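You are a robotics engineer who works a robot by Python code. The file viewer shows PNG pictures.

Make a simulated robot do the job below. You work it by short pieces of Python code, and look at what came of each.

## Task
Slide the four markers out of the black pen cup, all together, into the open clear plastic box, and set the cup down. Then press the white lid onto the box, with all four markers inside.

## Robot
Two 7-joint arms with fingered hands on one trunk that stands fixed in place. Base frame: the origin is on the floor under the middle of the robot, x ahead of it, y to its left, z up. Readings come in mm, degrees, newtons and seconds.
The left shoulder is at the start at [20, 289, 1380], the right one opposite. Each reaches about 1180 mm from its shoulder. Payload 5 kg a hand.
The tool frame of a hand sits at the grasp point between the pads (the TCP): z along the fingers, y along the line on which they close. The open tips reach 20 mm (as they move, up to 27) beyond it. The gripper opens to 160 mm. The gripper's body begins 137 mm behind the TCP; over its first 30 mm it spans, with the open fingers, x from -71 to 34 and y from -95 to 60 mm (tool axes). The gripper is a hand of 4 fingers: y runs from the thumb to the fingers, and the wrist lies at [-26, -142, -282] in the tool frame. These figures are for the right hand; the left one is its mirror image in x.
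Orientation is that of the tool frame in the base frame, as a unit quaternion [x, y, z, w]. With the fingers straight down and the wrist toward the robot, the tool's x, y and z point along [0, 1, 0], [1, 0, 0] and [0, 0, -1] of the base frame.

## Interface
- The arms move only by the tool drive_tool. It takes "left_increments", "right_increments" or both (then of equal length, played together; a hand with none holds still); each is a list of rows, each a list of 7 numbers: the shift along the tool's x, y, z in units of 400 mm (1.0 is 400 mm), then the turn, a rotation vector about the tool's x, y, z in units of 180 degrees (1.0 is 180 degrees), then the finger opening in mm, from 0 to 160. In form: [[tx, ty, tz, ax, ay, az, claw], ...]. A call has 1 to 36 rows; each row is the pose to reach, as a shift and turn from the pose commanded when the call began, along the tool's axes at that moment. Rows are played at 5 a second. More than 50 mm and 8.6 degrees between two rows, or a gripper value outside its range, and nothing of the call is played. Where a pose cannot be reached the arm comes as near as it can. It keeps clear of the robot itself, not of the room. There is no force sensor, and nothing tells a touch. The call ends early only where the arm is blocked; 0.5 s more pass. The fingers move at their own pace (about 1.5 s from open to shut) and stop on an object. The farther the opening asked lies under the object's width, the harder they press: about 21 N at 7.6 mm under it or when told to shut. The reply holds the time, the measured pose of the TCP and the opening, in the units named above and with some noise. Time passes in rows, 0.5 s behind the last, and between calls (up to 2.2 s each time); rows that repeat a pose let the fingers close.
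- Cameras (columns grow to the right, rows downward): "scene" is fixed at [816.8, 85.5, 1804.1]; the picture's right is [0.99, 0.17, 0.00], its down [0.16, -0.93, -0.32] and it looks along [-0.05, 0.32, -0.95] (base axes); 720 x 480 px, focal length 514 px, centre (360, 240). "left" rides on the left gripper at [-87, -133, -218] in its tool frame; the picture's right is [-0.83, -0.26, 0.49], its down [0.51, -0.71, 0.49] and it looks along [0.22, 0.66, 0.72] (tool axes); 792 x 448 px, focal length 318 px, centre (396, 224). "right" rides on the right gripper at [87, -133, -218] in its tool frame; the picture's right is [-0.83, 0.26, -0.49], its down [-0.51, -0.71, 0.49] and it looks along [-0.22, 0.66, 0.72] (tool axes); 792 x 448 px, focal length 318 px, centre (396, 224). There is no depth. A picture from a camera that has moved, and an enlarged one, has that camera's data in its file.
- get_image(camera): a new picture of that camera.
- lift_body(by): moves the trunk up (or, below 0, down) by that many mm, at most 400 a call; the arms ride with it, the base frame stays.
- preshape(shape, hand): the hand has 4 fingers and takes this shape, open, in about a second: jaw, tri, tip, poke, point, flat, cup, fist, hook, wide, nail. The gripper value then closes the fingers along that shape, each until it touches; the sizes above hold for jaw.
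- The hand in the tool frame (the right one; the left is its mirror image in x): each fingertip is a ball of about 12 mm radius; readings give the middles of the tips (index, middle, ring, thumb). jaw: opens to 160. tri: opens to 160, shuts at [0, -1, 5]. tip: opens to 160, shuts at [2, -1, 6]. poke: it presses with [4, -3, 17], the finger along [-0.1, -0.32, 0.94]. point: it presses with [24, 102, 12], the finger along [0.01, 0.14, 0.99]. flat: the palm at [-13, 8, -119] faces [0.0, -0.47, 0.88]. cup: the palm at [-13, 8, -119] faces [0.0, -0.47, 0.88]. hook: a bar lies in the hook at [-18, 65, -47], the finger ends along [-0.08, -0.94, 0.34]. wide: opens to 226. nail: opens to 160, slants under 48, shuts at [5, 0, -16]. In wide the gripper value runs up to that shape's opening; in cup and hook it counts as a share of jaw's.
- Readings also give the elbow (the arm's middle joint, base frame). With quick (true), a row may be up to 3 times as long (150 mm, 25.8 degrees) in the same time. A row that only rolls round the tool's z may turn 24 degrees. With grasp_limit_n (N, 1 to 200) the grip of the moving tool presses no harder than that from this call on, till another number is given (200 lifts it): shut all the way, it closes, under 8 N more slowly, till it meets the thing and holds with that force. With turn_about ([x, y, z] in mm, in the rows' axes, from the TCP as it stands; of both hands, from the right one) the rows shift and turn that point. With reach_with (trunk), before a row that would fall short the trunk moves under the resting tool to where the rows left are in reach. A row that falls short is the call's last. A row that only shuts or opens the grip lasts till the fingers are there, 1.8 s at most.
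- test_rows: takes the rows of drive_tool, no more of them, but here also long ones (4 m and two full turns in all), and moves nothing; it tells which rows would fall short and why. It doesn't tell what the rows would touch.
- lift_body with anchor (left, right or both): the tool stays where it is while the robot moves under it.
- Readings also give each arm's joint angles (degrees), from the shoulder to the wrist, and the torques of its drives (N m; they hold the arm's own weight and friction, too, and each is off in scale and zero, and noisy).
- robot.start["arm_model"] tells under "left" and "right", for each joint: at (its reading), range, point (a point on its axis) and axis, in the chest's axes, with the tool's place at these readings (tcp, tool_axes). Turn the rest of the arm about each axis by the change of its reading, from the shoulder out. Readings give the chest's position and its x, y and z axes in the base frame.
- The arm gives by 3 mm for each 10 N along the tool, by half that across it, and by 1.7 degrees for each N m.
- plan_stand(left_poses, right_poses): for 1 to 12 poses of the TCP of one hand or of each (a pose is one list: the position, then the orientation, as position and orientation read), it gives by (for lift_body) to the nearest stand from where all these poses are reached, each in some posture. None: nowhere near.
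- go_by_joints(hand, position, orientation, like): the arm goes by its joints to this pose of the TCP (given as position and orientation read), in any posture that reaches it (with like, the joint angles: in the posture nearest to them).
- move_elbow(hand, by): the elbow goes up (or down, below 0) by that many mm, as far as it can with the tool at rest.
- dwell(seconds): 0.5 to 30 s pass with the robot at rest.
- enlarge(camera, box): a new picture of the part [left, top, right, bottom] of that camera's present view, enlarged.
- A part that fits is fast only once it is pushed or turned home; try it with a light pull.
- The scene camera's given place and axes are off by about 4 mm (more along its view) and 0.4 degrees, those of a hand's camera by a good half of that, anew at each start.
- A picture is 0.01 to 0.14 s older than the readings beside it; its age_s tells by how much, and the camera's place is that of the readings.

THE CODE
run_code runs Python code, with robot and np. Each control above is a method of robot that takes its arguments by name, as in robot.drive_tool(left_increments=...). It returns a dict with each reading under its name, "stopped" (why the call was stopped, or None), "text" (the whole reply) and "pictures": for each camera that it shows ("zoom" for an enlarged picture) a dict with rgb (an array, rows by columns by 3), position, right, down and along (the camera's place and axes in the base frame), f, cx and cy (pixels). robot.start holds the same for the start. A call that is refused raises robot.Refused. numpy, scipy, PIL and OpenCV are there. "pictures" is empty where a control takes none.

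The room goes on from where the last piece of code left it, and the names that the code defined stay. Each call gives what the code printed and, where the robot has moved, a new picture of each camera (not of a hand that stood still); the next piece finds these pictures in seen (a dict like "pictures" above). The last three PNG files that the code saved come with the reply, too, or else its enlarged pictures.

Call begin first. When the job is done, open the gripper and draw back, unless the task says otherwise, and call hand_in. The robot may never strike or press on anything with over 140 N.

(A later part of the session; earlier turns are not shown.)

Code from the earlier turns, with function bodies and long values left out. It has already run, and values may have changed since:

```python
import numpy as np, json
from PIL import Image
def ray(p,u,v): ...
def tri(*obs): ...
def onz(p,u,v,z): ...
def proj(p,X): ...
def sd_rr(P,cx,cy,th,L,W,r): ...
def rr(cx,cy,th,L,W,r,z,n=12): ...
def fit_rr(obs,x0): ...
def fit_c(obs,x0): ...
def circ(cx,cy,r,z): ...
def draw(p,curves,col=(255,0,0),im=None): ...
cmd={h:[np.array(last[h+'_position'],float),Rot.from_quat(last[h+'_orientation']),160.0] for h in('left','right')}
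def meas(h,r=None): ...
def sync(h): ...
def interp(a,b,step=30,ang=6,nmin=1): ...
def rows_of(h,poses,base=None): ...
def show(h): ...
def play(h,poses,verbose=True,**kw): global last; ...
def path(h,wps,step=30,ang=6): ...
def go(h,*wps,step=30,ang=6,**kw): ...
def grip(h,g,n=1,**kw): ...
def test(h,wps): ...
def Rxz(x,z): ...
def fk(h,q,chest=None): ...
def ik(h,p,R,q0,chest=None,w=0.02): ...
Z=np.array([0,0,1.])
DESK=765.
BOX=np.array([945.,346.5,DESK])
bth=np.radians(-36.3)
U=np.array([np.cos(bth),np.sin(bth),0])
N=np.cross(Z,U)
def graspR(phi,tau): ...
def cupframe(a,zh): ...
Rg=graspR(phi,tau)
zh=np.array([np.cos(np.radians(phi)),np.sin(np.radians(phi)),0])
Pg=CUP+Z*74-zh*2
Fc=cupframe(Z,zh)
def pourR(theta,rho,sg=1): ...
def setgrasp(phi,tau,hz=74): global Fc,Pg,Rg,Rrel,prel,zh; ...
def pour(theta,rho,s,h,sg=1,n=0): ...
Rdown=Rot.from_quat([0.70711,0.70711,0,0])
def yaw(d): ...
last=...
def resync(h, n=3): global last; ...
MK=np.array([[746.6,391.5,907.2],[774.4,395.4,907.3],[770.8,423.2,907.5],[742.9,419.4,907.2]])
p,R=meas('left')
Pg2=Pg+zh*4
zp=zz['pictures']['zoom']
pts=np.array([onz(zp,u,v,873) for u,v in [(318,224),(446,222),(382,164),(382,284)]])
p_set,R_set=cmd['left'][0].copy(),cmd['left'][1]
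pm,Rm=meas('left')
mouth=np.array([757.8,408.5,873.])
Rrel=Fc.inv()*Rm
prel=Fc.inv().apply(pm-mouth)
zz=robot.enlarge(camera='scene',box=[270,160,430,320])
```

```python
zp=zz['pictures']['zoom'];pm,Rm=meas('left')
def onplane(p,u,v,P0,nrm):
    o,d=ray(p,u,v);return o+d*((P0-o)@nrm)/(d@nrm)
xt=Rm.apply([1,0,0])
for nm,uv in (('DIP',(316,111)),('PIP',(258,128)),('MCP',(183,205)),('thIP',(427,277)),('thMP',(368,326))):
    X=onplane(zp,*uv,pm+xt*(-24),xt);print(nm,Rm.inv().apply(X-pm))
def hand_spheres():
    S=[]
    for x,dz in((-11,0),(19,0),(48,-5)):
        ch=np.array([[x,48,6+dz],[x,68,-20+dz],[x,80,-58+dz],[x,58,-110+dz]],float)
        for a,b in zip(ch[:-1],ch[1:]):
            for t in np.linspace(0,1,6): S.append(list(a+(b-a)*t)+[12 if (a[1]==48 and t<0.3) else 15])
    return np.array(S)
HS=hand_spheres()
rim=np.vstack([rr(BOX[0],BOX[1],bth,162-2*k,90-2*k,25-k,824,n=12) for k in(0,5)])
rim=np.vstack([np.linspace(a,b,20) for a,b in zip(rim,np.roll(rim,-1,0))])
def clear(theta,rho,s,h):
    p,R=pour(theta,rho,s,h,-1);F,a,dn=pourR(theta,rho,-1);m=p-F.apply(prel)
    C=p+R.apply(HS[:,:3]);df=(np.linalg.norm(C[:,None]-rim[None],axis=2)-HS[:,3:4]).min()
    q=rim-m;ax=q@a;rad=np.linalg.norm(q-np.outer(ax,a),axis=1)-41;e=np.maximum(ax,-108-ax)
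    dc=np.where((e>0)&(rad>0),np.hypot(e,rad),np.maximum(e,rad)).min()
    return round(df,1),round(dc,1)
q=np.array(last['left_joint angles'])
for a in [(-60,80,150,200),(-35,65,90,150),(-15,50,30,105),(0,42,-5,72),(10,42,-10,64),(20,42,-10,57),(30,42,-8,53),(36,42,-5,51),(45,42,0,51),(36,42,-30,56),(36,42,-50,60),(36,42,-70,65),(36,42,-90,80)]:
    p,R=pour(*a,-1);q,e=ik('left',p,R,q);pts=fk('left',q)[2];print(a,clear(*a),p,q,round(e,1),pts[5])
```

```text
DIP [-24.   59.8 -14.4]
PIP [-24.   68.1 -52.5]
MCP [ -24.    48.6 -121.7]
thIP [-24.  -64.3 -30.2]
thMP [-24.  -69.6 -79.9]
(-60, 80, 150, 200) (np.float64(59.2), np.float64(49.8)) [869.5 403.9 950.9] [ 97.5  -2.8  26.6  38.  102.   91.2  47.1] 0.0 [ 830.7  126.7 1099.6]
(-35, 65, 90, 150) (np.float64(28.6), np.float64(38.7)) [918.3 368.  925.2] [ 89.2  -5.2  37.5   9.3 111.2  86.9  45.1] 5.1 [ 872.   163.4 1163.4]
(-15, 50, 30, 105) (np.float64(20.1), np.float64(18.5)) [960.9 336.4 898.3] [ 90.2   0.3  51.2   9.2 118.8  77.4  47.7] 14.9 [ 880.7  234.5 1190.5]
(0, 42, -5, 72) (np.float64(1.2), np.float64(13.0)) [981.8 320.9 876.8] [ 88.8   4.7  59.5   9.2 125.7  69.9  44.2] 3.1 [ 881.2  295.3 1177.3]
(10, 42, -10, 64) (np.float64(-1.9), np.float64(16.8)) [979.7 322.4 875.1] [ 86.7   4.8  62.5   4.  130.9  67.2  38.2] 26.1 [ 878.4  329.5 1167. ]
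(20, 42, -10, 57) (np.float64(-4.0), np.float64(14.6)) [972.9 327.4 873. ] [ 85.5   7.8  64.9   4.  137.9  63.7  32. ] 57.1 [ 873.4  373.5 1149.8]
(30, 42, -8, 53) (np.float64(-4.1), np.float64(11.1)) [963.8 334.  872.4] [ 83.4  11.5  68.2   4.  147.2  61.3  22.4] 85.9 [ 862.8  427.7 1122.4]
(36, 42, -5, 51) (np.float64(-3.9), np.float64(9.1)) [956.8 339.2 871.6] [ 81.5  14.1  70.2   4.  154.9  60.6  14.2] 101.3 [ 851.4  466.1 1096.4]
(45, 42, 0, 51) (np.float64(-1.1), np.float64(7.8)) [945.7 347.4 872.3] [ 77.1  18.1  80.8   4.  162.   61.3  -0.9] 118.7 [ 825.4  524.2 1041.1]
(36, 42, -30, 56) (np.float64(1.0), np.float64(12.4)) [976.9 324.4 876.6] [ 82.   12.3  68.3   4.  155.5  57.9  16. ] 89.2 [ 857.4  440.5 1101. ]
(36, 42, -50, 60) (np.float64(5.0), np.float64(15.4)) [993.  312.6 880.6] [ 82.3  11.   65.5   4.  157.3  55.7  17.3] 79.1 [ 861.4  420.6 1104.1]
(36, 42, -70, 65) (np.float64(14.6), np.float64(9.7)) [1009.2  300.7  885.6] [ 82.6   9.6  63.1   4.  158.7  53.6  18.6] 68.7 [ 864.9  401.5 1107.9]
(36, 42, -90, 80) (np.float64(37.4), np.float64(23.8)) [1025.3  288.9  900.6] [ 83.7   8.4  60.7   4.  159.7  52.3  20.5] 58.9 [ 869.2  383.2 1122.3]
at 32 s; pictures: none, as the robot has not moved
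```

```python
def hand_spheres():
    S=[]
    for x,dz in((-11,0),(19,0),(48,-5)):
        ch=np.array([[x,48,6+dz],[x,60,-14+dz],[x,68,-52+dz],[x,49,-120+dz]],float)
        for a,b in zip(ch[:-1],ch[1:]):
            for t in np.linspace(0,1,6): S.append(list(a+(b-a)*t)+[12 if (a[1]==48 and t<0.3) else 15])
    return np.array(S)
HS=hand_spheres()
def wd(p,R): 
    w=p+R.apply([26,-142,-282]);return w,round(np.linalg.norm(w-np.array([20,283,1226])))
for a in [(-70,88,210,205),(-45,85,170,180),(-25,75,110,145),(-10,65,50,115),(-3,60,10,90),(3,55,-5,78),(10,48,-10,70),(20,45,-10,64),(30,45,-8,60),(36,45,-5,58),(45,45,0,56),(36,45,-30,60),(36,45,-50,62),(36,45,-70,66),(36,45,-90,80)]:
    p,R=pour(*a,-1);q,e=ik('left',p,R,np.array([100,15,40,60,100,60,60.]));print(a,np.array(clear(*a)),p,q,round(e,1),wd(p,R))
```

```text
(-70, 88, 210, 205) [111.1  73.3] [818.7 441.3 946.6] [104.8   2.2  24.1  63.3  94.   89.3  54.1] 0.0 (array([ 757.2,  151.1, 1057.8]), 768)
(-45, 85, 170, 180) [51.6 46.4] [854.9 414.7 945.8] [108.3   6.2  29.2  65.9  93.2  77.   70.6] 0.0 (array([ 759.2,  160. , 1108. ]), 759)
(-25, 75, 110, 145) [29.7 49.3] [900.2 381.4 930. ] [106.7   9.3  36.2  59.2  97.1  67.6  76.4] 0.0 (array([ 790.3,  178. , 1146.6]), 781)
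(-10, 65, 50, 115) [26.1 43.1] [942.8 349.9 912.8] [103.7  12.2  43.   52.6 102.4  59.1  75.9] 0.0 (array([ 815.6,  208.8, 1166.3]), 801)
(-3, 60, 10, 90) [ 8.2 26.3] [971.5 328.8 893.1] [ 99.8  12.2  47.2  46.  106.1  54.7  72.5] 0.0 (array([ 833.3,  223.2, 1157.9]), 818)
(3, 55, -5, 78) [ 2.3 22.8] [980.2 322.3 885.1] [ 98.9  15.5  50.6  46.6 109.   50.4  70.5] 0.0 (array([ 833.2,  252.3, 1156.9]), 817)
(10, 48, -10, 70) [ 1.6 22.7] [979.8 322.5 881.2] [ 98.1  21.5  55.6  50.  113.4  45.9  66.1] 0.0 (array([ 824.9,  301.2, 1156.8]), 808)
(20, 45, -10, 64) [ 2.1 19.6] [972.9 327.4 880.1] [ 98.4  30.1  57.4  60.8 112.4  34.5  67.1] 0.0 (array([ 788.5,  347. , 1136.9]), 776)
(30, 45, -8, 60) [ 2.2 15.9] [963.9 334.1 879.4] [ 98.6  36.7  55.7  70.5 107.4  20.5  71.6] 0.0 (array([ 745.5,  378.6, 1104.6]), 742)
(36, 45, -5, 58) [ 2.3 13.8] [956.8 339.3 878.6] [ 98.8  39.7  53.2  74.9 104.6  11.4  74.4] 0.0 (array([ 720.3,  397.1, 1081.4]), 724)
(45, 45, 0, 56) [ 3.2 11.4] [945.7 347.5 877.3] [ 99.   42.7  48.3  79.5 112.4  -3.1  66.9] 0.0 (array([ 685.9,  422.4, 1042.4]), 705)
(36, 45, -30, 60) [ 4.3 15.4] [976.9 324.5 880.6] [ 96.4  37.3  56.8  70.6 106.9  13.6  71.3] 0.0 (array([ 740.5,  382.3, 1083.4]), 741)
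(36, 45, -50, 62) [ 6.3 16.9] [993.1 312.6 882.6] [ 94.7  35.2  59.5  66.9 108.8  15.4  68.6] 0.0 (array([ 756.6,  370.4, 1085.4]), 755)
(36, 45, -70, 66) [14.1 10.5] [1009.2  300.8  886.6] [ 93.2  33.   62.   63.  110.6  17.3  66. ] 0.0 (array([ 772.7,  358.6, 1089.4]), 769)
(36, 45, -90, 80) [36.5 23.8] [1025.3  289.   900.6] [ 92.7  30.8  64.2  59.3 112.4  19.8  63.7] 0.0 (array([ 788.8,  346.7, 1103.4]), 781)
at 32 s; pictures: none, as the robot has not moved
```

```python
def pourpath(a0,a1,n):
    a0=np.array(a0,float);a1=np.array(a1,float)
    return [[*pour(*(a0+(a1-a0)*k/n),-1),cmd['left'][2]] for k in range(1,n+1)]
A1=(-70,88,210,205);A2=(-45,85,170,180);A3=(-20,72,90,140)
ps=path('left',[pour(*A1,-1)],step=14,ang=3.5)+pourpath(A1,A2,8)+pourpath(A2,A3,9)
print(len(ps));print(robot.test_rows(left_increments=rows_of('left',ps[:36]))['text'])
play('left',ps);st=A3
zz=robot.enlarge(camera='scene',box=[340,190,520,350])
zl=robot.enlarge(camera='left',box=[330,170,590,400])
```

```text
24
every row is in reach
left fingertips at the last pose, as now bent (base frame): [[891.0, 382.0, 889.0], [907.0, 358.0, 880.0], [920.0, 332.0, 877.0], [939.0, 379.0, 972.0]]
left t 37.6 pos [915.3 373.1 930.4] err [0.6 2.4 0.9] rot err [0.2 0.2 0.3] gap 70.3 q [108.2, 9.6, 36.2, 59.6, 100.1, 64.6, 78.2] elbow [448.0, 342.2, 1341.7] chest [10.8, -1.1, 1228.9]
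at 38 s; pictures: scene, left, 054_zoom.png, 055_zoom.png
```

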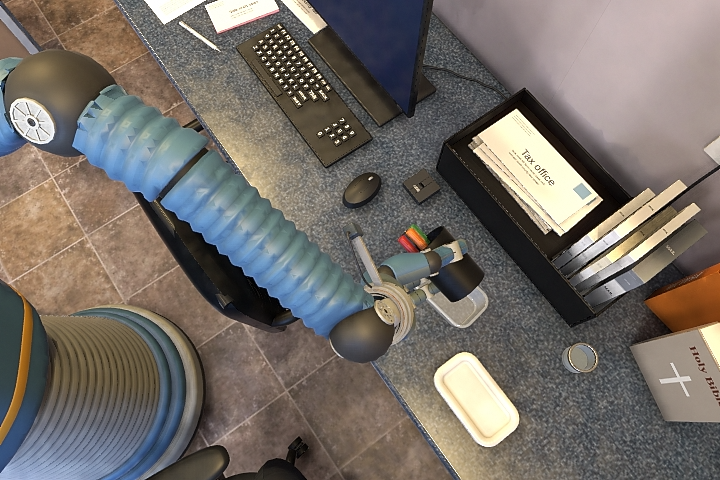

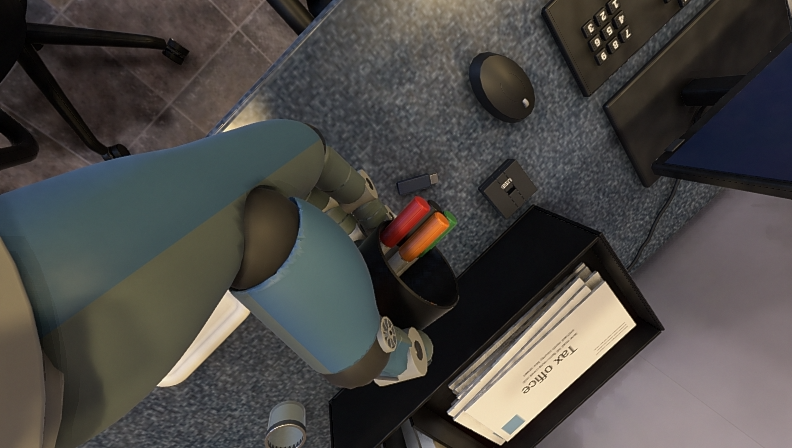

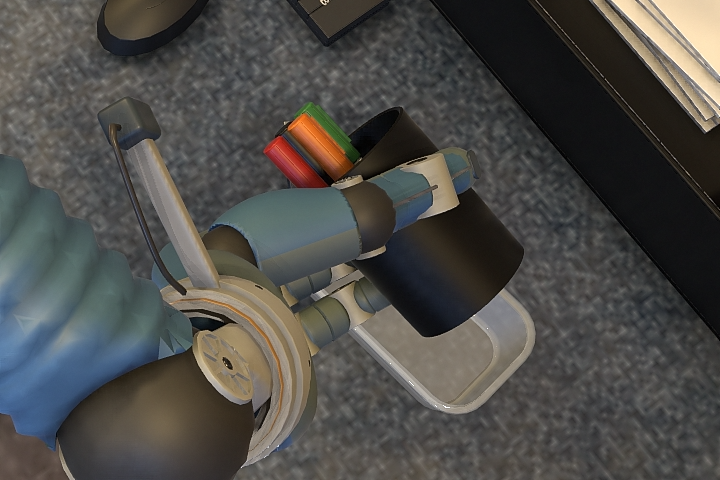

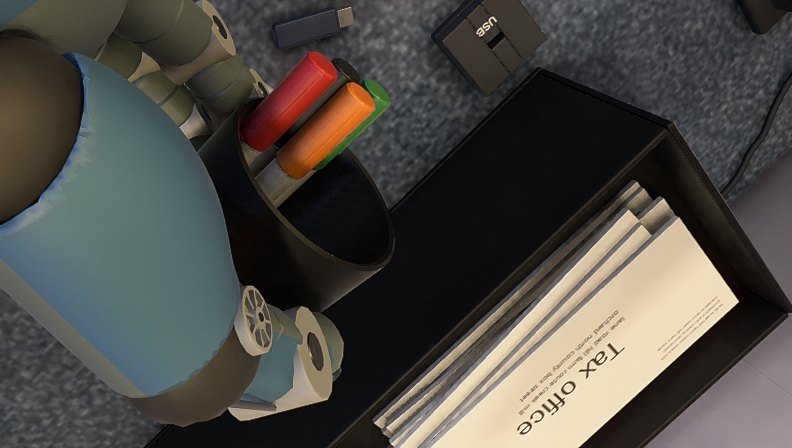

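```python
w=[([850,-110,1175],yaw(38)*Rdown)]
test('right',w)
go('right',*w)
A4=(-4,58,15,98)
play('left',pourpath(A3,A4,10));st=A4
zz=robot.enlarge(camera='scene',box=[350,200,520,350])
zl=robot.enlarge(camera='left',box=[320,130,560,340])
c=proj(seen['right'],BOX+Z*60)[0] if False else proj(robot.get_image(camera='right')['pictures']['right'],BOX+Z*70)[0]
print(c)
def zoom(cam,X,w=70,h=45):
    p=robot.get_image(camera=cam)['pictures'][cam];c=proj(p,X)[0];H,W=p['rgb'].shape[:2]
    x0=int(np.clip(c[0]-w,0,W-2*w));y0=int(np.clip(c[1]-h,0,H-2*h))
    return robot.enlarge(camera=cam,box=[x0,y0,x0+2*w,y0+2*h])['pictures']['zoom']
zr=zoom('right',BOX+Z*70,90,55)
```

```text
every row is in reach
right fingertips at the last pose, as now bent (base frame): [[899.0, -59.0, 1170.0], [917.0, -81.0, 1171.0], [936.0, -104.0, 1177.0], [790.0, -156.0, 1171.0]]
right t 40.1 pos [ 850.5 -108.  1177.5] err [0.5 2.  2.5] rot err [-0.1  0.1  0. ] gap 121.7 q [139.7, -3.5, 4.8, 65.4, 26.5, -44.4, -46.6] elbow [335.0, -260.3, 1547.5] chest [12.7, 1.7, 1229.0]
left t 42.7 pos [968.1 335.  900.3] err [0.1 3.7 0. ] rot err [-0.3  0.4  0.2] gap 70.2 q [102.5, 13.3, 46.8, 48.5, 108.6, 56.7, 72.2] elbow [455.0, 367.8, 1300.7] chest [12.5, 1.8, 1229.0]
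[244.2 139.9]
at 43 s; pictures: scene, right, left, 060_zoom.png, 061_zoom.png, 064_zoom.png
```

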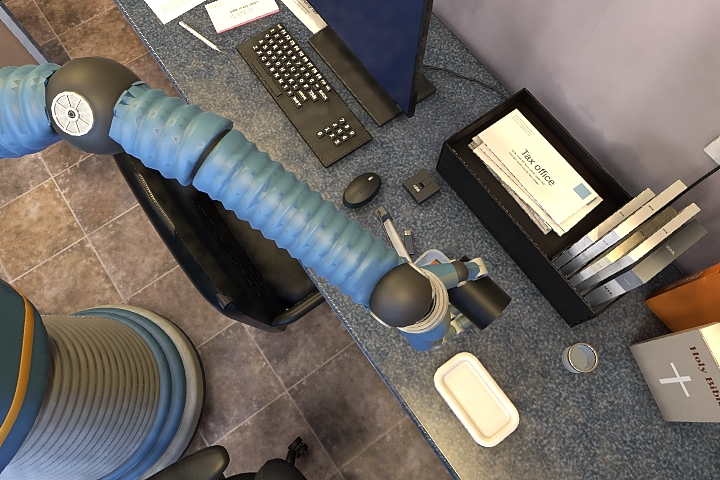

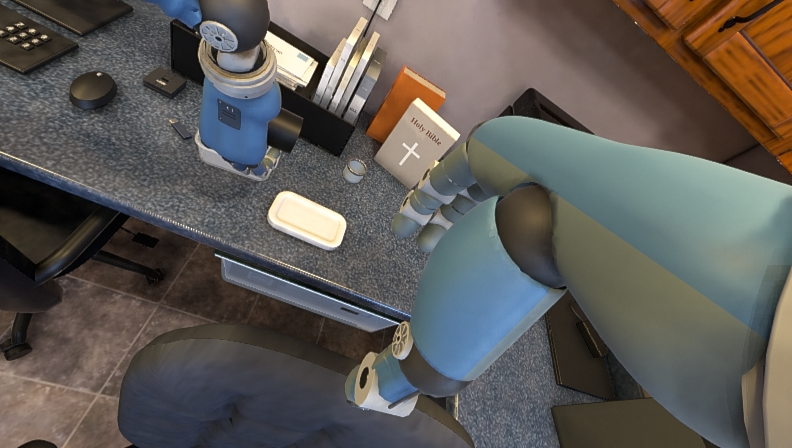

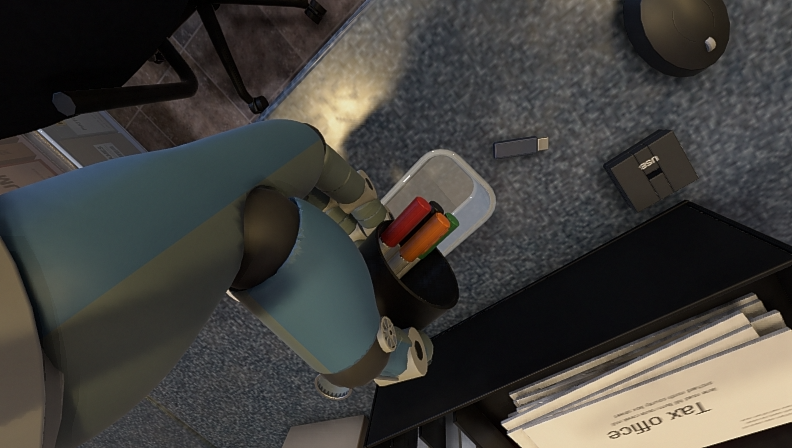

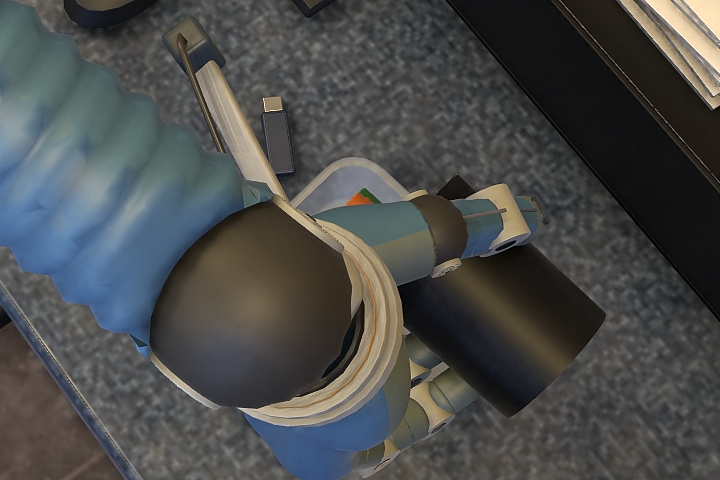

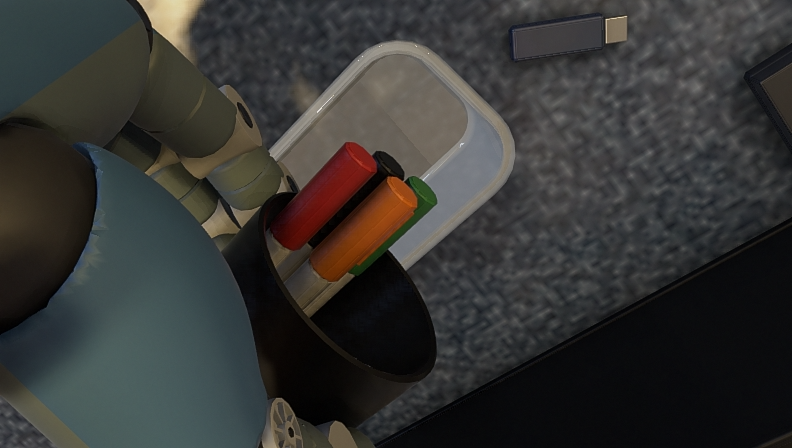

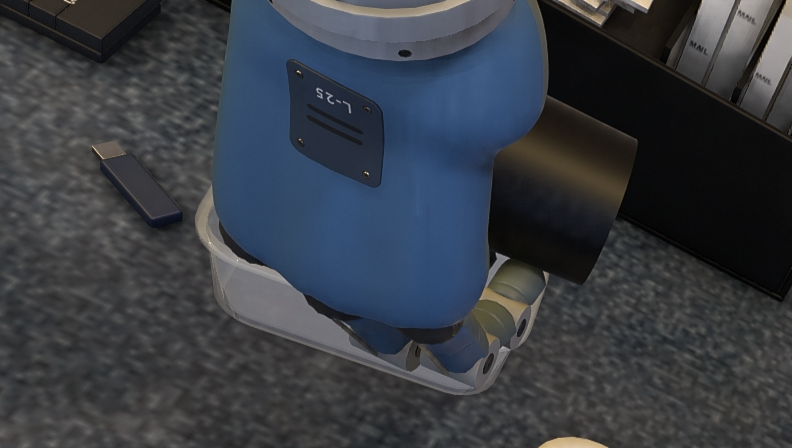

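```python
resync('left',2)
zl=zoom('left',BOX+Z*70-U*30,130,100)
pm,Rm=meas('left');F=Rm*Rrel.inv();m=pm-F.apply(prel)
mc=m+F.apply(circ(0,0,40.5,0))
im=draw(zl,[rr(BOX[0],BOX[1],bth,162,90,25,822.5),rr(BOX[0],BOX[1],bth,135,60,15,767)]);im=draw(zl,[mc],(0,255,0),im)
Image.fromarray(im).save('a.png')
a=F.apply([0,0,1]);print(a,a@N,(m-BOX)@N,(m-BOX)@-U)
for a in [(2,50,0,80),(8,42,-10,72),(15,36,-12,66),(22,35,-12,62),(30,35,-10,58),(36,35,-8,56),(45,35,0,56),(36,35,-30,58),(36,35,-50,61),(36,35,-70,66),(36,35,-90,80)]:
    p,R=pour(*a,-1);q,e=ik('left',p,R,np.array(last['left_joint angles']));print(a,np.array(clear(*a)),q,round(e,1),wd(p,R))
```

```text
[-0.8  0.6  0.1] -0.004536620332776232 3.2026432268690046 14.245345116224678
(2, 50, 0, 80) [ 6.7 23.7] [ 98.1  15.6  53.4  42.5 114.6  54.8  64.3] 0.0 (array([ 847.8,  272. , 1170.9]), 830)
(8, 42, -10, 72) [ 5.7 22.4] [ 95.6  19.5  60.2  40.6 120.6  54.2  56.9] 0.0 (array([ 851.2,  320.2, 1170.9]), 834)
(15, 36, -12, 66) [ 6.9 21.2] [ 93.9  25.6  65.9  44.7 124.7  50.8  51.6] 0.0 (array([ 837.9,  369.4, 1160.1]), 825)
(22, 35, -12, 62) [ 6.8 17.9] [ 93.   32.3  68.4  53.7 124.4  42.8  50.7] 0.0 (array([ 809.2,  397.1, 1140.7]), 802)
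(30, 35, -10, 58) [ 5.8 14.4] [ 90.4  39.   71.8  62.4 123.6  33.6  48.6] 0.0 (array([ 773.6,  423.2, 1112.6]), 775)
(36, 35, -8, 56) [ 5.7 12.5] [ 86.6  43.4  76.1  67.2 123.7  27.9  44.9] 0.0 (array([ 748.4,  441.7, 1088.7]), 758)
(45, 35, 0, 56) [ 8.3 11.4] [ 77.1  49.3  87.2  72.8 125.9  21.7  35.4] 0.0 (array([ 710.4,  469.6, 1050.6]), 736)
(36, 35, -30, 58) [ 7.8 13.8] [ 86.1  40.4  77.2  63.2 124.4  29.1  44.1] 0.0 (array([ 766.2,  428.7, 1090.7]), 772)
(36, 35, -50, 61) [10.7 16.1] [ 85.7  37.5  78.1  59.2 125.2  30.3  43.1] 0.0 (array([ 782.3,  416.9, 1093.7]), 785)
(36, 35, -70, 66) [18.7 10.5] [ 85.5  34.6  79.   55.  126.   31.8  42. ] 0.0 (array([ 798.4,  405. , 1098.7]), 798)
(36, 35, -90, 80) [39.8 23.8] [ 86.1  31.6  79.5  50.7 127.   33.7  41.3] 0.0 (array([ 814.5,  393.2, 1112.7]), 810)
at 44 s; pictures: scene, a.png
```

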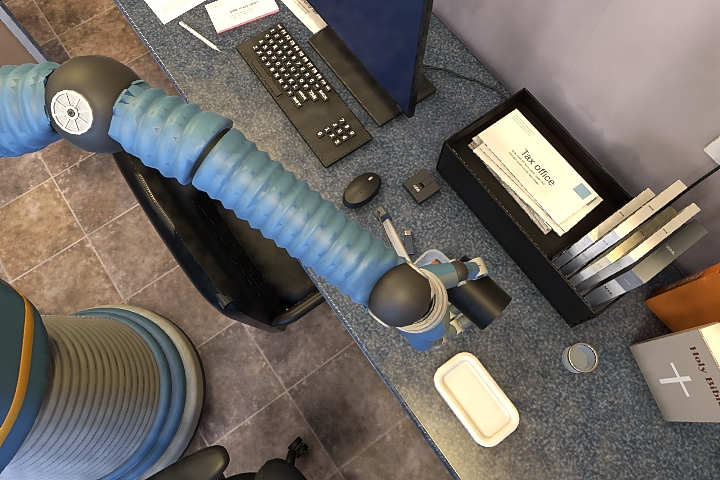

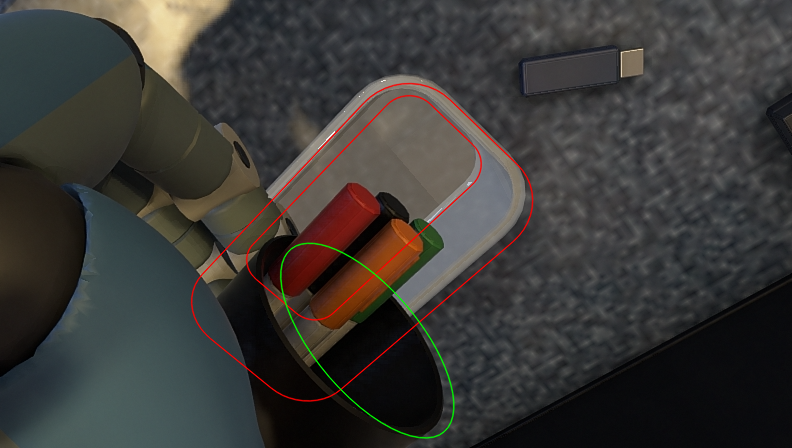

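```python
A5=(-2,46,0,84);A6=(8,40,-10,72)
play('left',pourpath(A4,A5,6)+pourpath(A5,A6,6));st=A6
zl=zoom('left',BOX+Z*60-U*20,130,100)
zr=zoom('right',BOX+Z*60,80,50)
```

```text
left t 47.4 pos [979.8 319.9 883.1] err [-1.2 -1.5  1.2] rot err [ 0.1  0.3 -0.2] gap 70.2 q [96.6, 20.2, 60.7, 41.8, 121.7, 55.7, 56.7] elbow [449.7, 416.5, 1263.5] chest [12.9, 1.8, 1228.4]
at 47 s; pictures: scene, left, 073_zoom.png, 075_zoom.png
```

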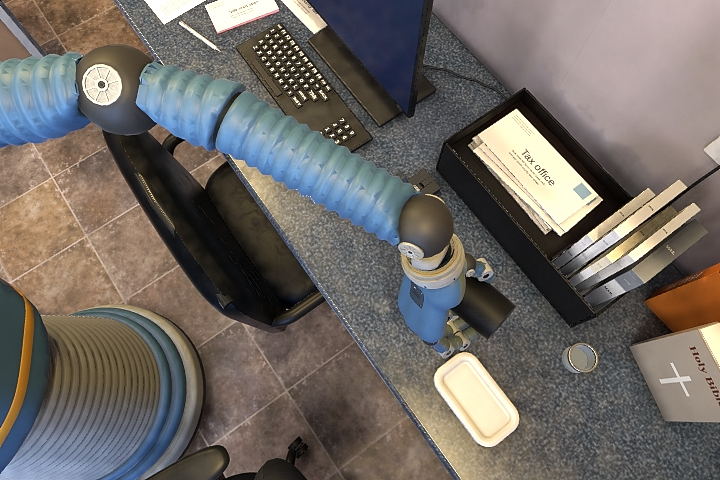

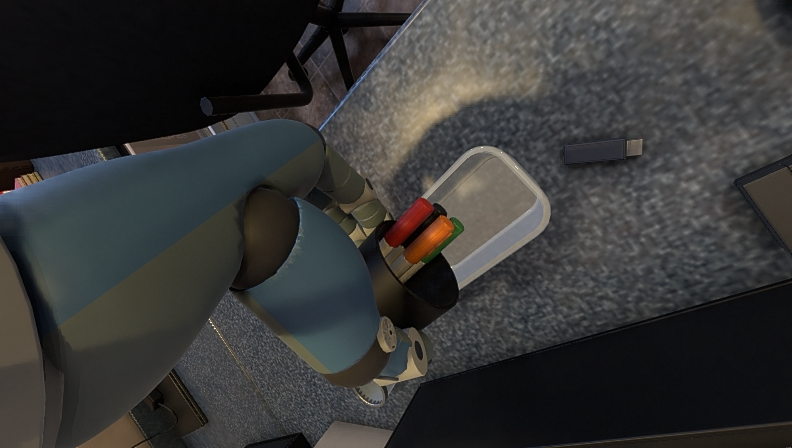

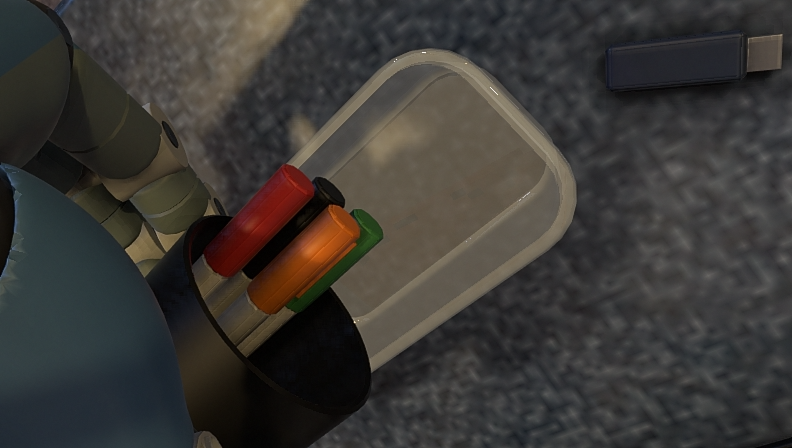

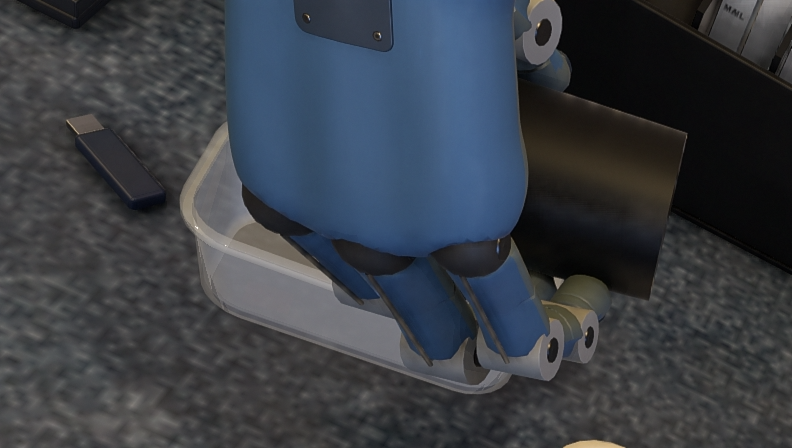

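```python
A7=(16,36,-12,65);A8=(24,35,-11,61);A9=(33,35,-8,57)
ps=pourpath(A6,A7,3)+pourpath(A7,A8,2)+pourpath(A8,A9,3)
play('left',ps+[ps[-1]]*2);st=A9
zl=zoom('left',BOX+Z*40-U*10,130,100)
zr=zoom('right',BOX+Z*60,80,50)
```

```text
left t 50.0 pos [960.8 333.7 876.2] err [-0.7 -1.9 -0.8] rot err [ 0.2  0.4 -0.4] gap 69.8 q [93.2, 41.2, 66.9, 67.7, 127.3, 28.1, 47.1] elbow [377.5, 558.2, 1234.0] chest [12.1, 3.1, 1230.4]
at 50 s; pictures: scene, left, 079_zoom.png, 081_zoom.png
```

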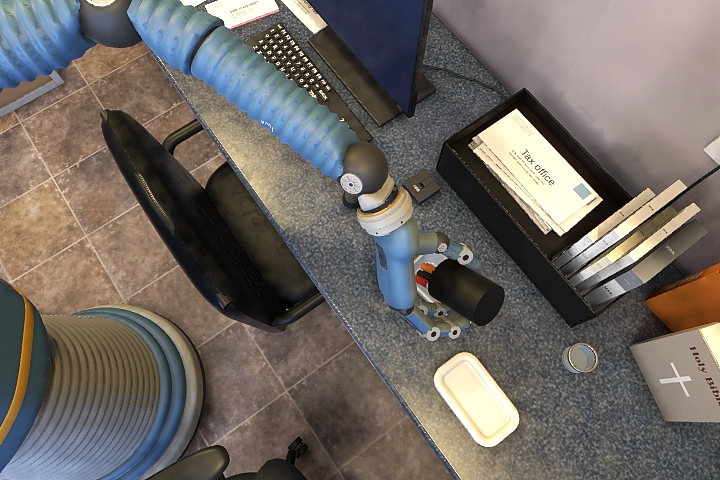

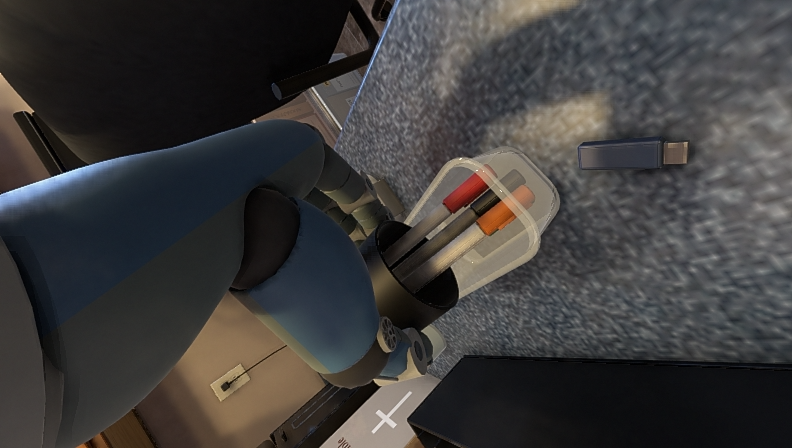

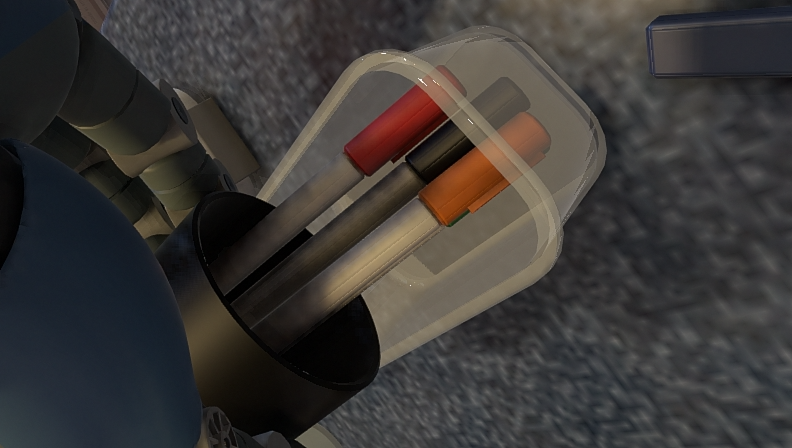

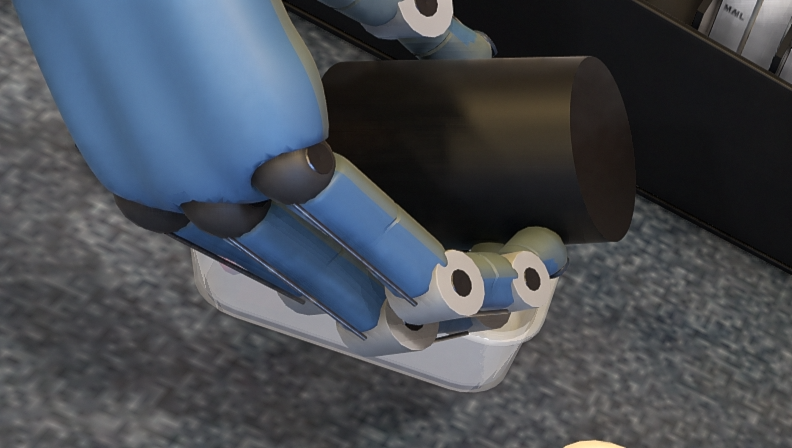

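```python
def sn(X): return np.array([(X-BOX)@-U,(X-BOX)@N,X[2]-DESK])
for nm,uv in (('red',(455,76)),('black',(514,92)),('orange',(537,128)),('floor corner',(490,40)),('floor corner',(592,150)),('floor end',(545,85))):
    print(nm,[sn(onz(zl,*uv,z)) for z in (768,777,790)])
im=draw(zl,[rr(BOX[0],BOX[1],bth,162,90,25,822.5),rr(BOX[0],BOX[1],bth,135,60,15,767)])
Image.fromarray(im).save('a.png')
z2_=robot.enlarge(camera='left',box=[440,140,580,260])['pictures']['zoom'];Image.fromarray(np.clip(z2_['rgb']*1.5,0,255).astype(np.uint8)).save('b.png')
z3_=robot.enlarge(camera='scene',box=[390,235,510,335])['pictures']['zoom'];Image.fromarray(z3_['rgb']).save('c.png')
```

```text
red [array([ 47.4, -29.1,   3. ]), array([ 54.9, -27.6,  12. ]), array([ 65.6, -25.5,  25. ])]
black [array([61.4, -9.6,  3. ]), array([68.3, -9. , 12. ]), array([78.1, -8.1, 25. ])]
orange [array([58. ,  5.2,  3. ]), array([65. ,  5.2, 12. ]), array([75.1,  5.3, 25. ])]
floor corner [array([ 69.1, -28.6,   3. ]), array([ 75.6, -27.2,  12. ]), array([ 85. , -25.1,  25. ])]
floor corner [array([67.9, 22.5,  3. ]), array([74.5, 21.9, 12. ]), array([84. , 20.9, 25. ])]
floor end [array([72.3, -4.2,  3. ]), array([78.7, -3.8, 12. ]), array([88. , -3.2, 25. ])]
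at 50 s; pictures: a.png, b.png, c.png
```

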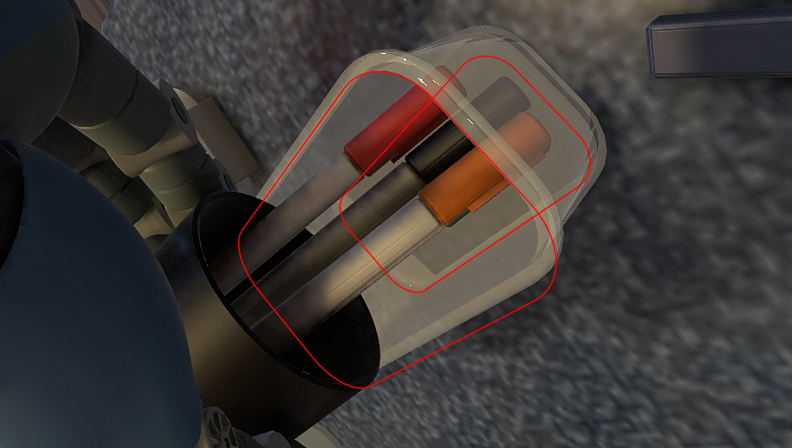

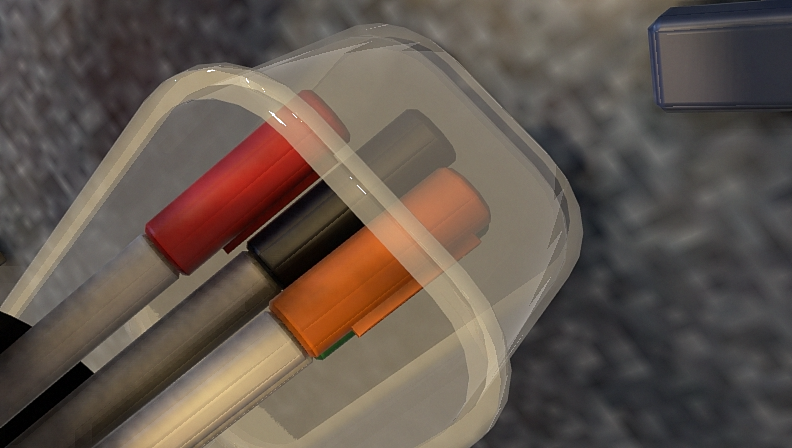

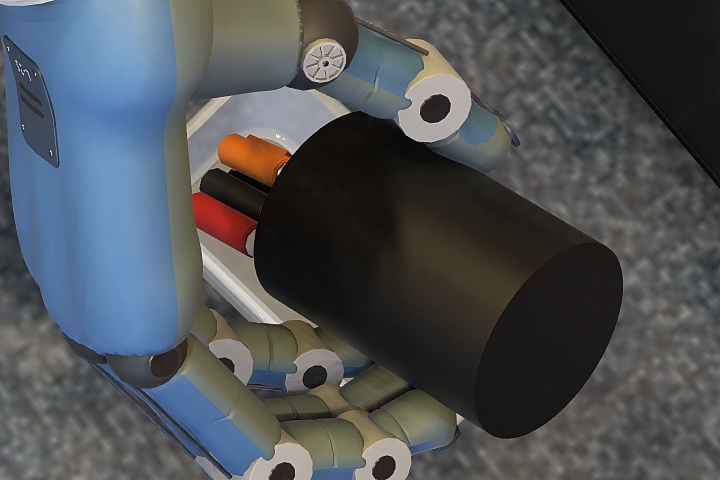

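```python
for nm,a,b in (('orange',(466,197),(225,148)),('black',(432,138),(206,180)),('red',(326,113),(188,206))):
    X,e=tri((z2_,*a),(z3_,*b));print(nm,sn(X),e)
for nm,a,b in (('orange cap rear',(297,333),(283,172)),('red cap rear',(166,255),(253,240))):
    X,e=tri((z2_,*a),(z3_,*b));print(nm,sn(X),e)
im=draw(z3_,[rr(BOX[0],BOX[1],bth,162,90,25,822.5),rr(BOX[0],BOX[1],bth,135,60,15,767)]);Image.fromarray(im).save('c.png')
```

```text
orange [69.1  7.4 17.9] [0.9, 0.9]
black [66.1 -6.3  8.9] [0.9, 0.9]
red [ 62.  -23.8  22.6] [1.0, 1.0]
orange cap rear [41.5  7.4 50.2] [1.4, 1.4]
red cap rear [ 30.2 -23.3  53.1] [1.3, 1.3]
at 50 s; pictures: c.png
```

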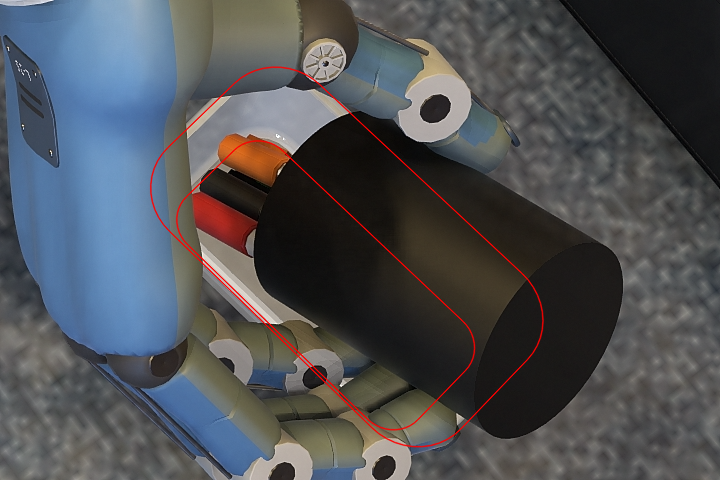

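```python
B1=(35,35,1,57);B2=(35,35,-30,58)
play('left',pourpath(A9,B1,4)+pourpath(B1,B1,1))
za=robot.enlarge(camera='left',box=[370,130,600,320])['pictures']['zoom']
play('left',pourpath(B1,B2,10));st=B2
zl=robot.enlarge(camera='left',box=[370,130,600,320])['pictures']['zoom']
z3_=robot.enlarge(camera='scene',box=[390,235,510,335])['pictures']['zoom']
```

```text
left t 51.5 pos [953.2 340.5 877.5] err [ 0.5 -1.5  0.2] rot err [ 0.2  0.1 -0.2] gap 69.8 q [92.5, 43.7, 67.7, 70.6, 127.3, 25.6, 46.0] elbow [365.4, 575.7, 1230.1] chest [11.9, 3.2, 1230.4]
left t 53.9 pos [978.1 322.6 878.2] err [ 0.4 -1.1 -0.1] rot err [ 0.3 -0.1 -0.1] gap 69.7 q [91.2, 39.9, 69.4, 65.5, 128.3, 26.9, 44.9] elbow [384.2, 551.5, 1226.1] chest [12.3, 2.9, 1230.4]
at 54 s; pictures: scene, left, 086_zoom.png, 088_zoom.png, 089_zoom.png
```

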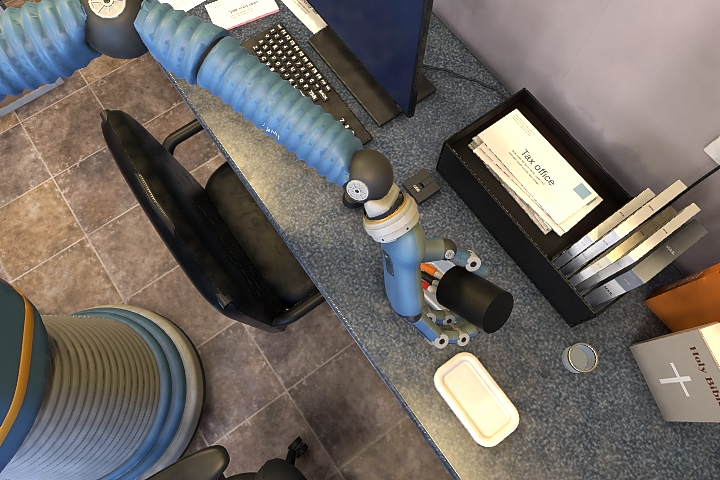

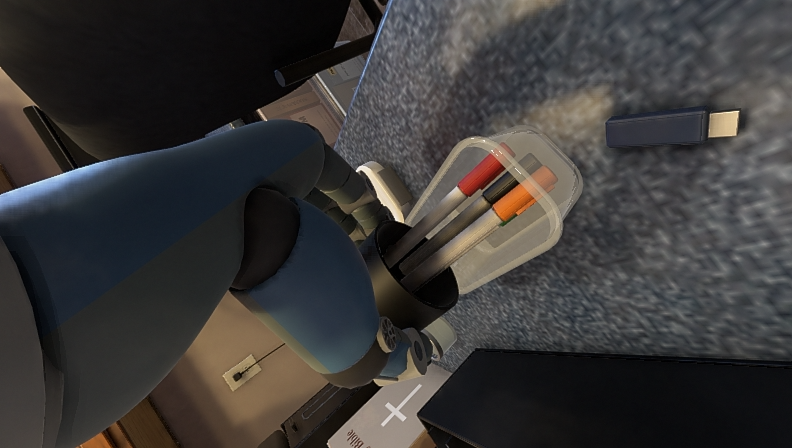

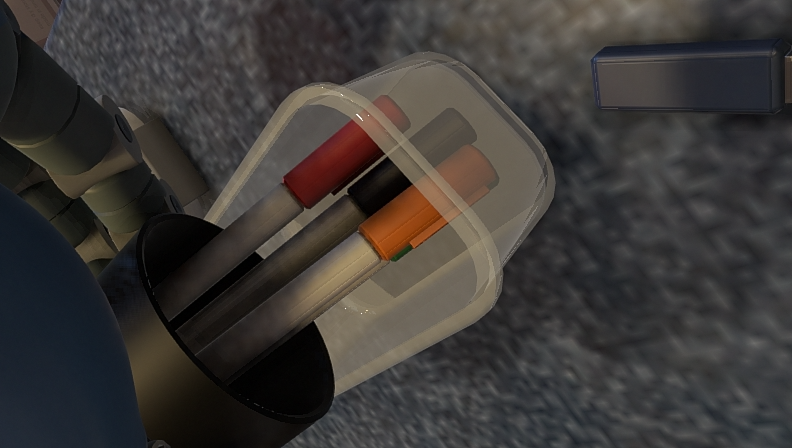

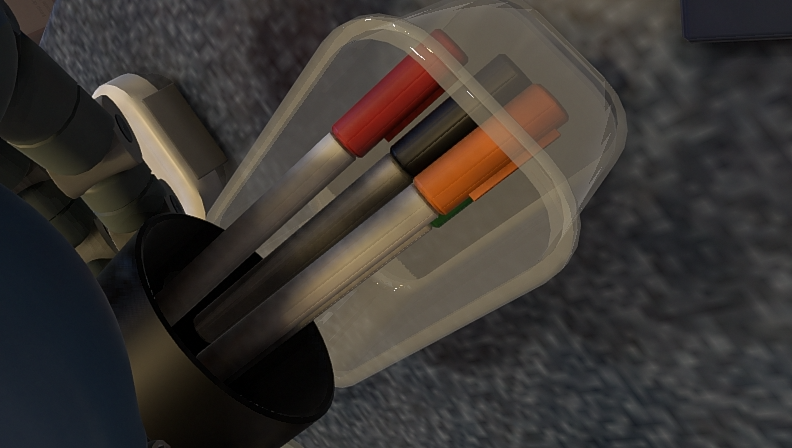

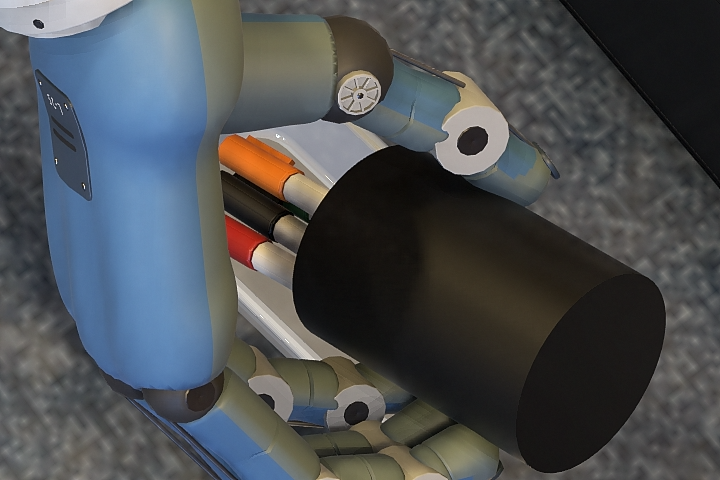

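```python
B3=(36,35,-52,57);B4=(38,35,-68,63)
print(clear(*B3),clear(*B4))
play('left',pourpath(B2,B3,5)+pourpath(B3,B4,4)+pourpath(B4,B4,2));st=B4
zl=zoom('left',BOX+Z*30,130,100)
z3_=robot.enlarge(camera='scene',box=[390,235,510,335])['pictures']['zoom']
```

```text
(np.float64(6.7), np.float64(13.1)) (np.float64(15.6), np.float64(9.5))
left t 56.2 pos [1005.3  300.3  885.4] err [-0.7 -2.6  1.6] rot err [ 0.   0.2 -0.1] gap 69.7 q [88.1, 36.6, 73.6, 60.1, 130.5, 26.7, 41.0] elbow [399.6, 530.9, 1207.0] chest [12.4, 2.8, 1230.4]
at 56 s; pictures: scene, left, 093_zoom.png, 094_zoom.png
```

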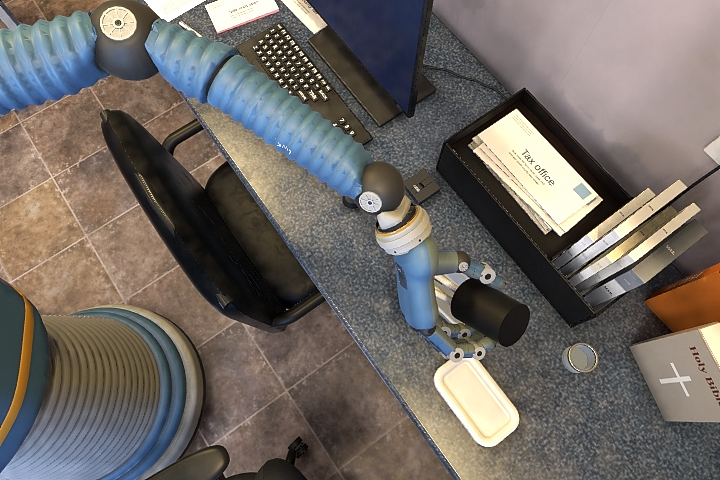

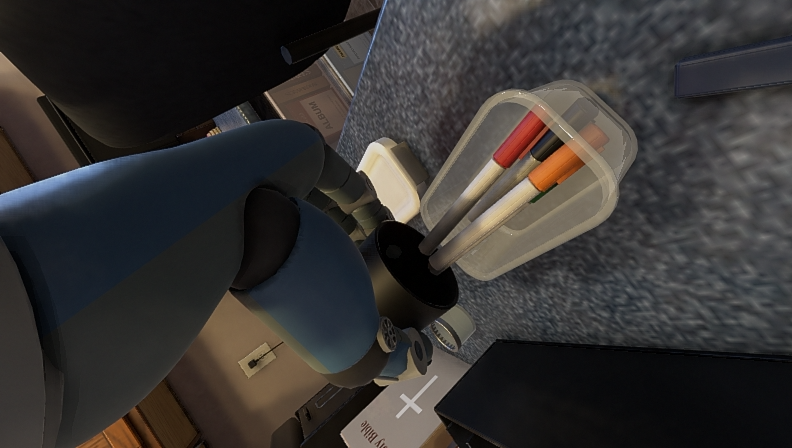

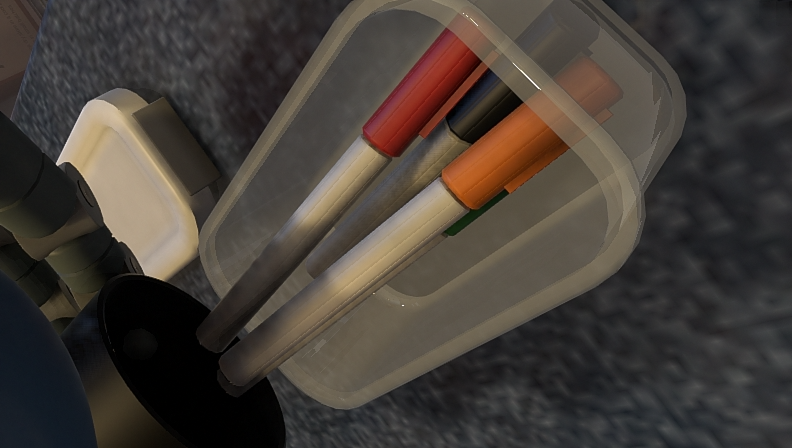

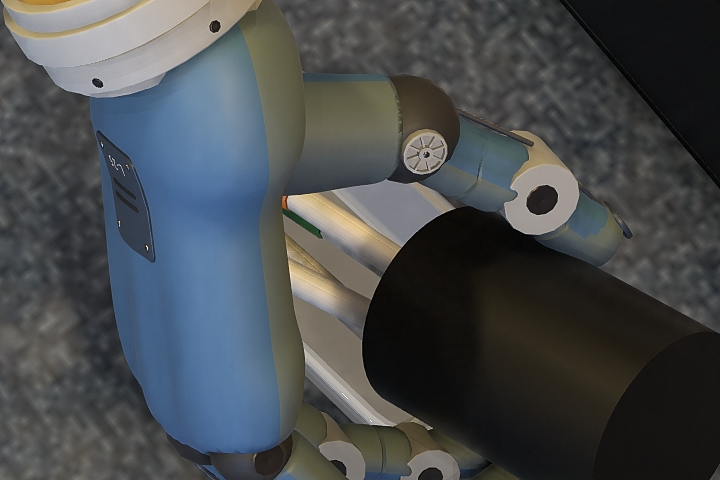

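```python
X,e=tri((zl,447,234),(z3_,322,237));print('green clip end?',sn(X),e)
print('black tail',sn(onz(zl,315,268,777)),'black cap rear',sn(onz(zl,457,132,778)),'black front',sn(onz(zl,575,25,778)))
pm,Rm=meas('left');F=Rm*Rrel.inv();m=pm-F.apply(prel);a=F.apply([0,0,1])
def onn(p,u,v,n): return onplane(p,u,v,BOX+N*n,N)
for nm,uv in (('near rim in',(250,335)),('near rim',(215,280))): print(nm,sn(onz(zl,*uv,822)))
zq=robot.enlarge(camera='left',box=[390,170,550,300])['pictures']['zoom'];Image.fromarray(np.clip(zq['rgb']*2.0,0,255).astype(np.uint8)).save('a.png')
zr=zoom('right',BOX+Z*50,70,42)
Image.fromarray(zr['rgb']).save('b.png')
```

```text
green clip end? [11.9  9.4 27.7] [2.9, 2.9]
black tail [-72.4 -10.1  12. ] black cap rear [ 27.6 -10.1  13. ] black front [74.2 -9.  13. ]
near rim in [-75.   -4.9  57. ]
near rim [-68.  -30.7  57. ]
at 56 s; pictures: a.png, b.png
```

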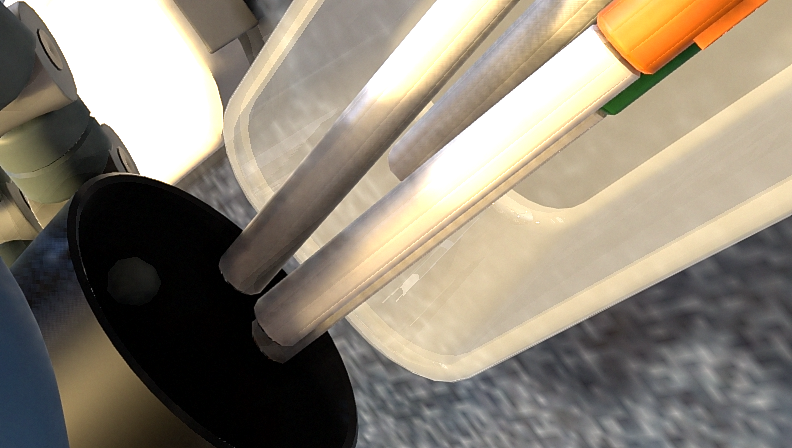

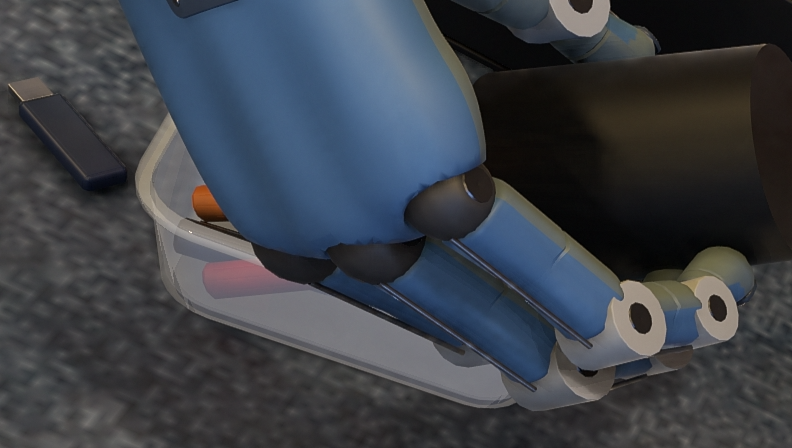

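```python
B5=(42,35,-53,60);B6=(42,35,-76,66)
print(clear(*B5),clear(*B6))
play('left',pourpath(B4,B5,5)+pourpath(B5,B5,1))
za=zoom('left',BOX+Z*30,130,100)
play('left',pourpath(B5,B6,7)+pourpath(B6,B6,2));st=B6
zl=zoom('left',BOX+Z*30,130,100)
z3_=robot.enlarge(camera='scene',box=[390,235,510,335])['pictures']['zoom']
```

```text
(np.float64(11.5), np.float64(14.6)) (np.float64(21.6), np.float64(7.4))
left t 57.9 pos [989.  311.5 882.9] err [-1.7 -2.6  1.8] rot err [-0.2  0.1 -0.2] gap 69.7 q [85.2, 41.4, 77.2, 65.5, 131.4, 22.8, 36.8] elbow [375.9, 557.0, 1190.4] chest [12.1, 3.0, 1230.4]
left t 59.8 pos [1007.4  298.   886.9] err [-1.9 -2.5 -0.2] rot err [-0.1  0.2 -0.3] gap 69.7 q [84.9, 38.2, 78.1, 61.3, 131.9, 24.2, 36.3] elbow [392.1, 541.0, 1193.2] chest [12.3, 2.8, 1230.4]
at 60 s; pictures: scene, left, 101_zoom.png, 104_zoom.png, 105_zoom.png
```

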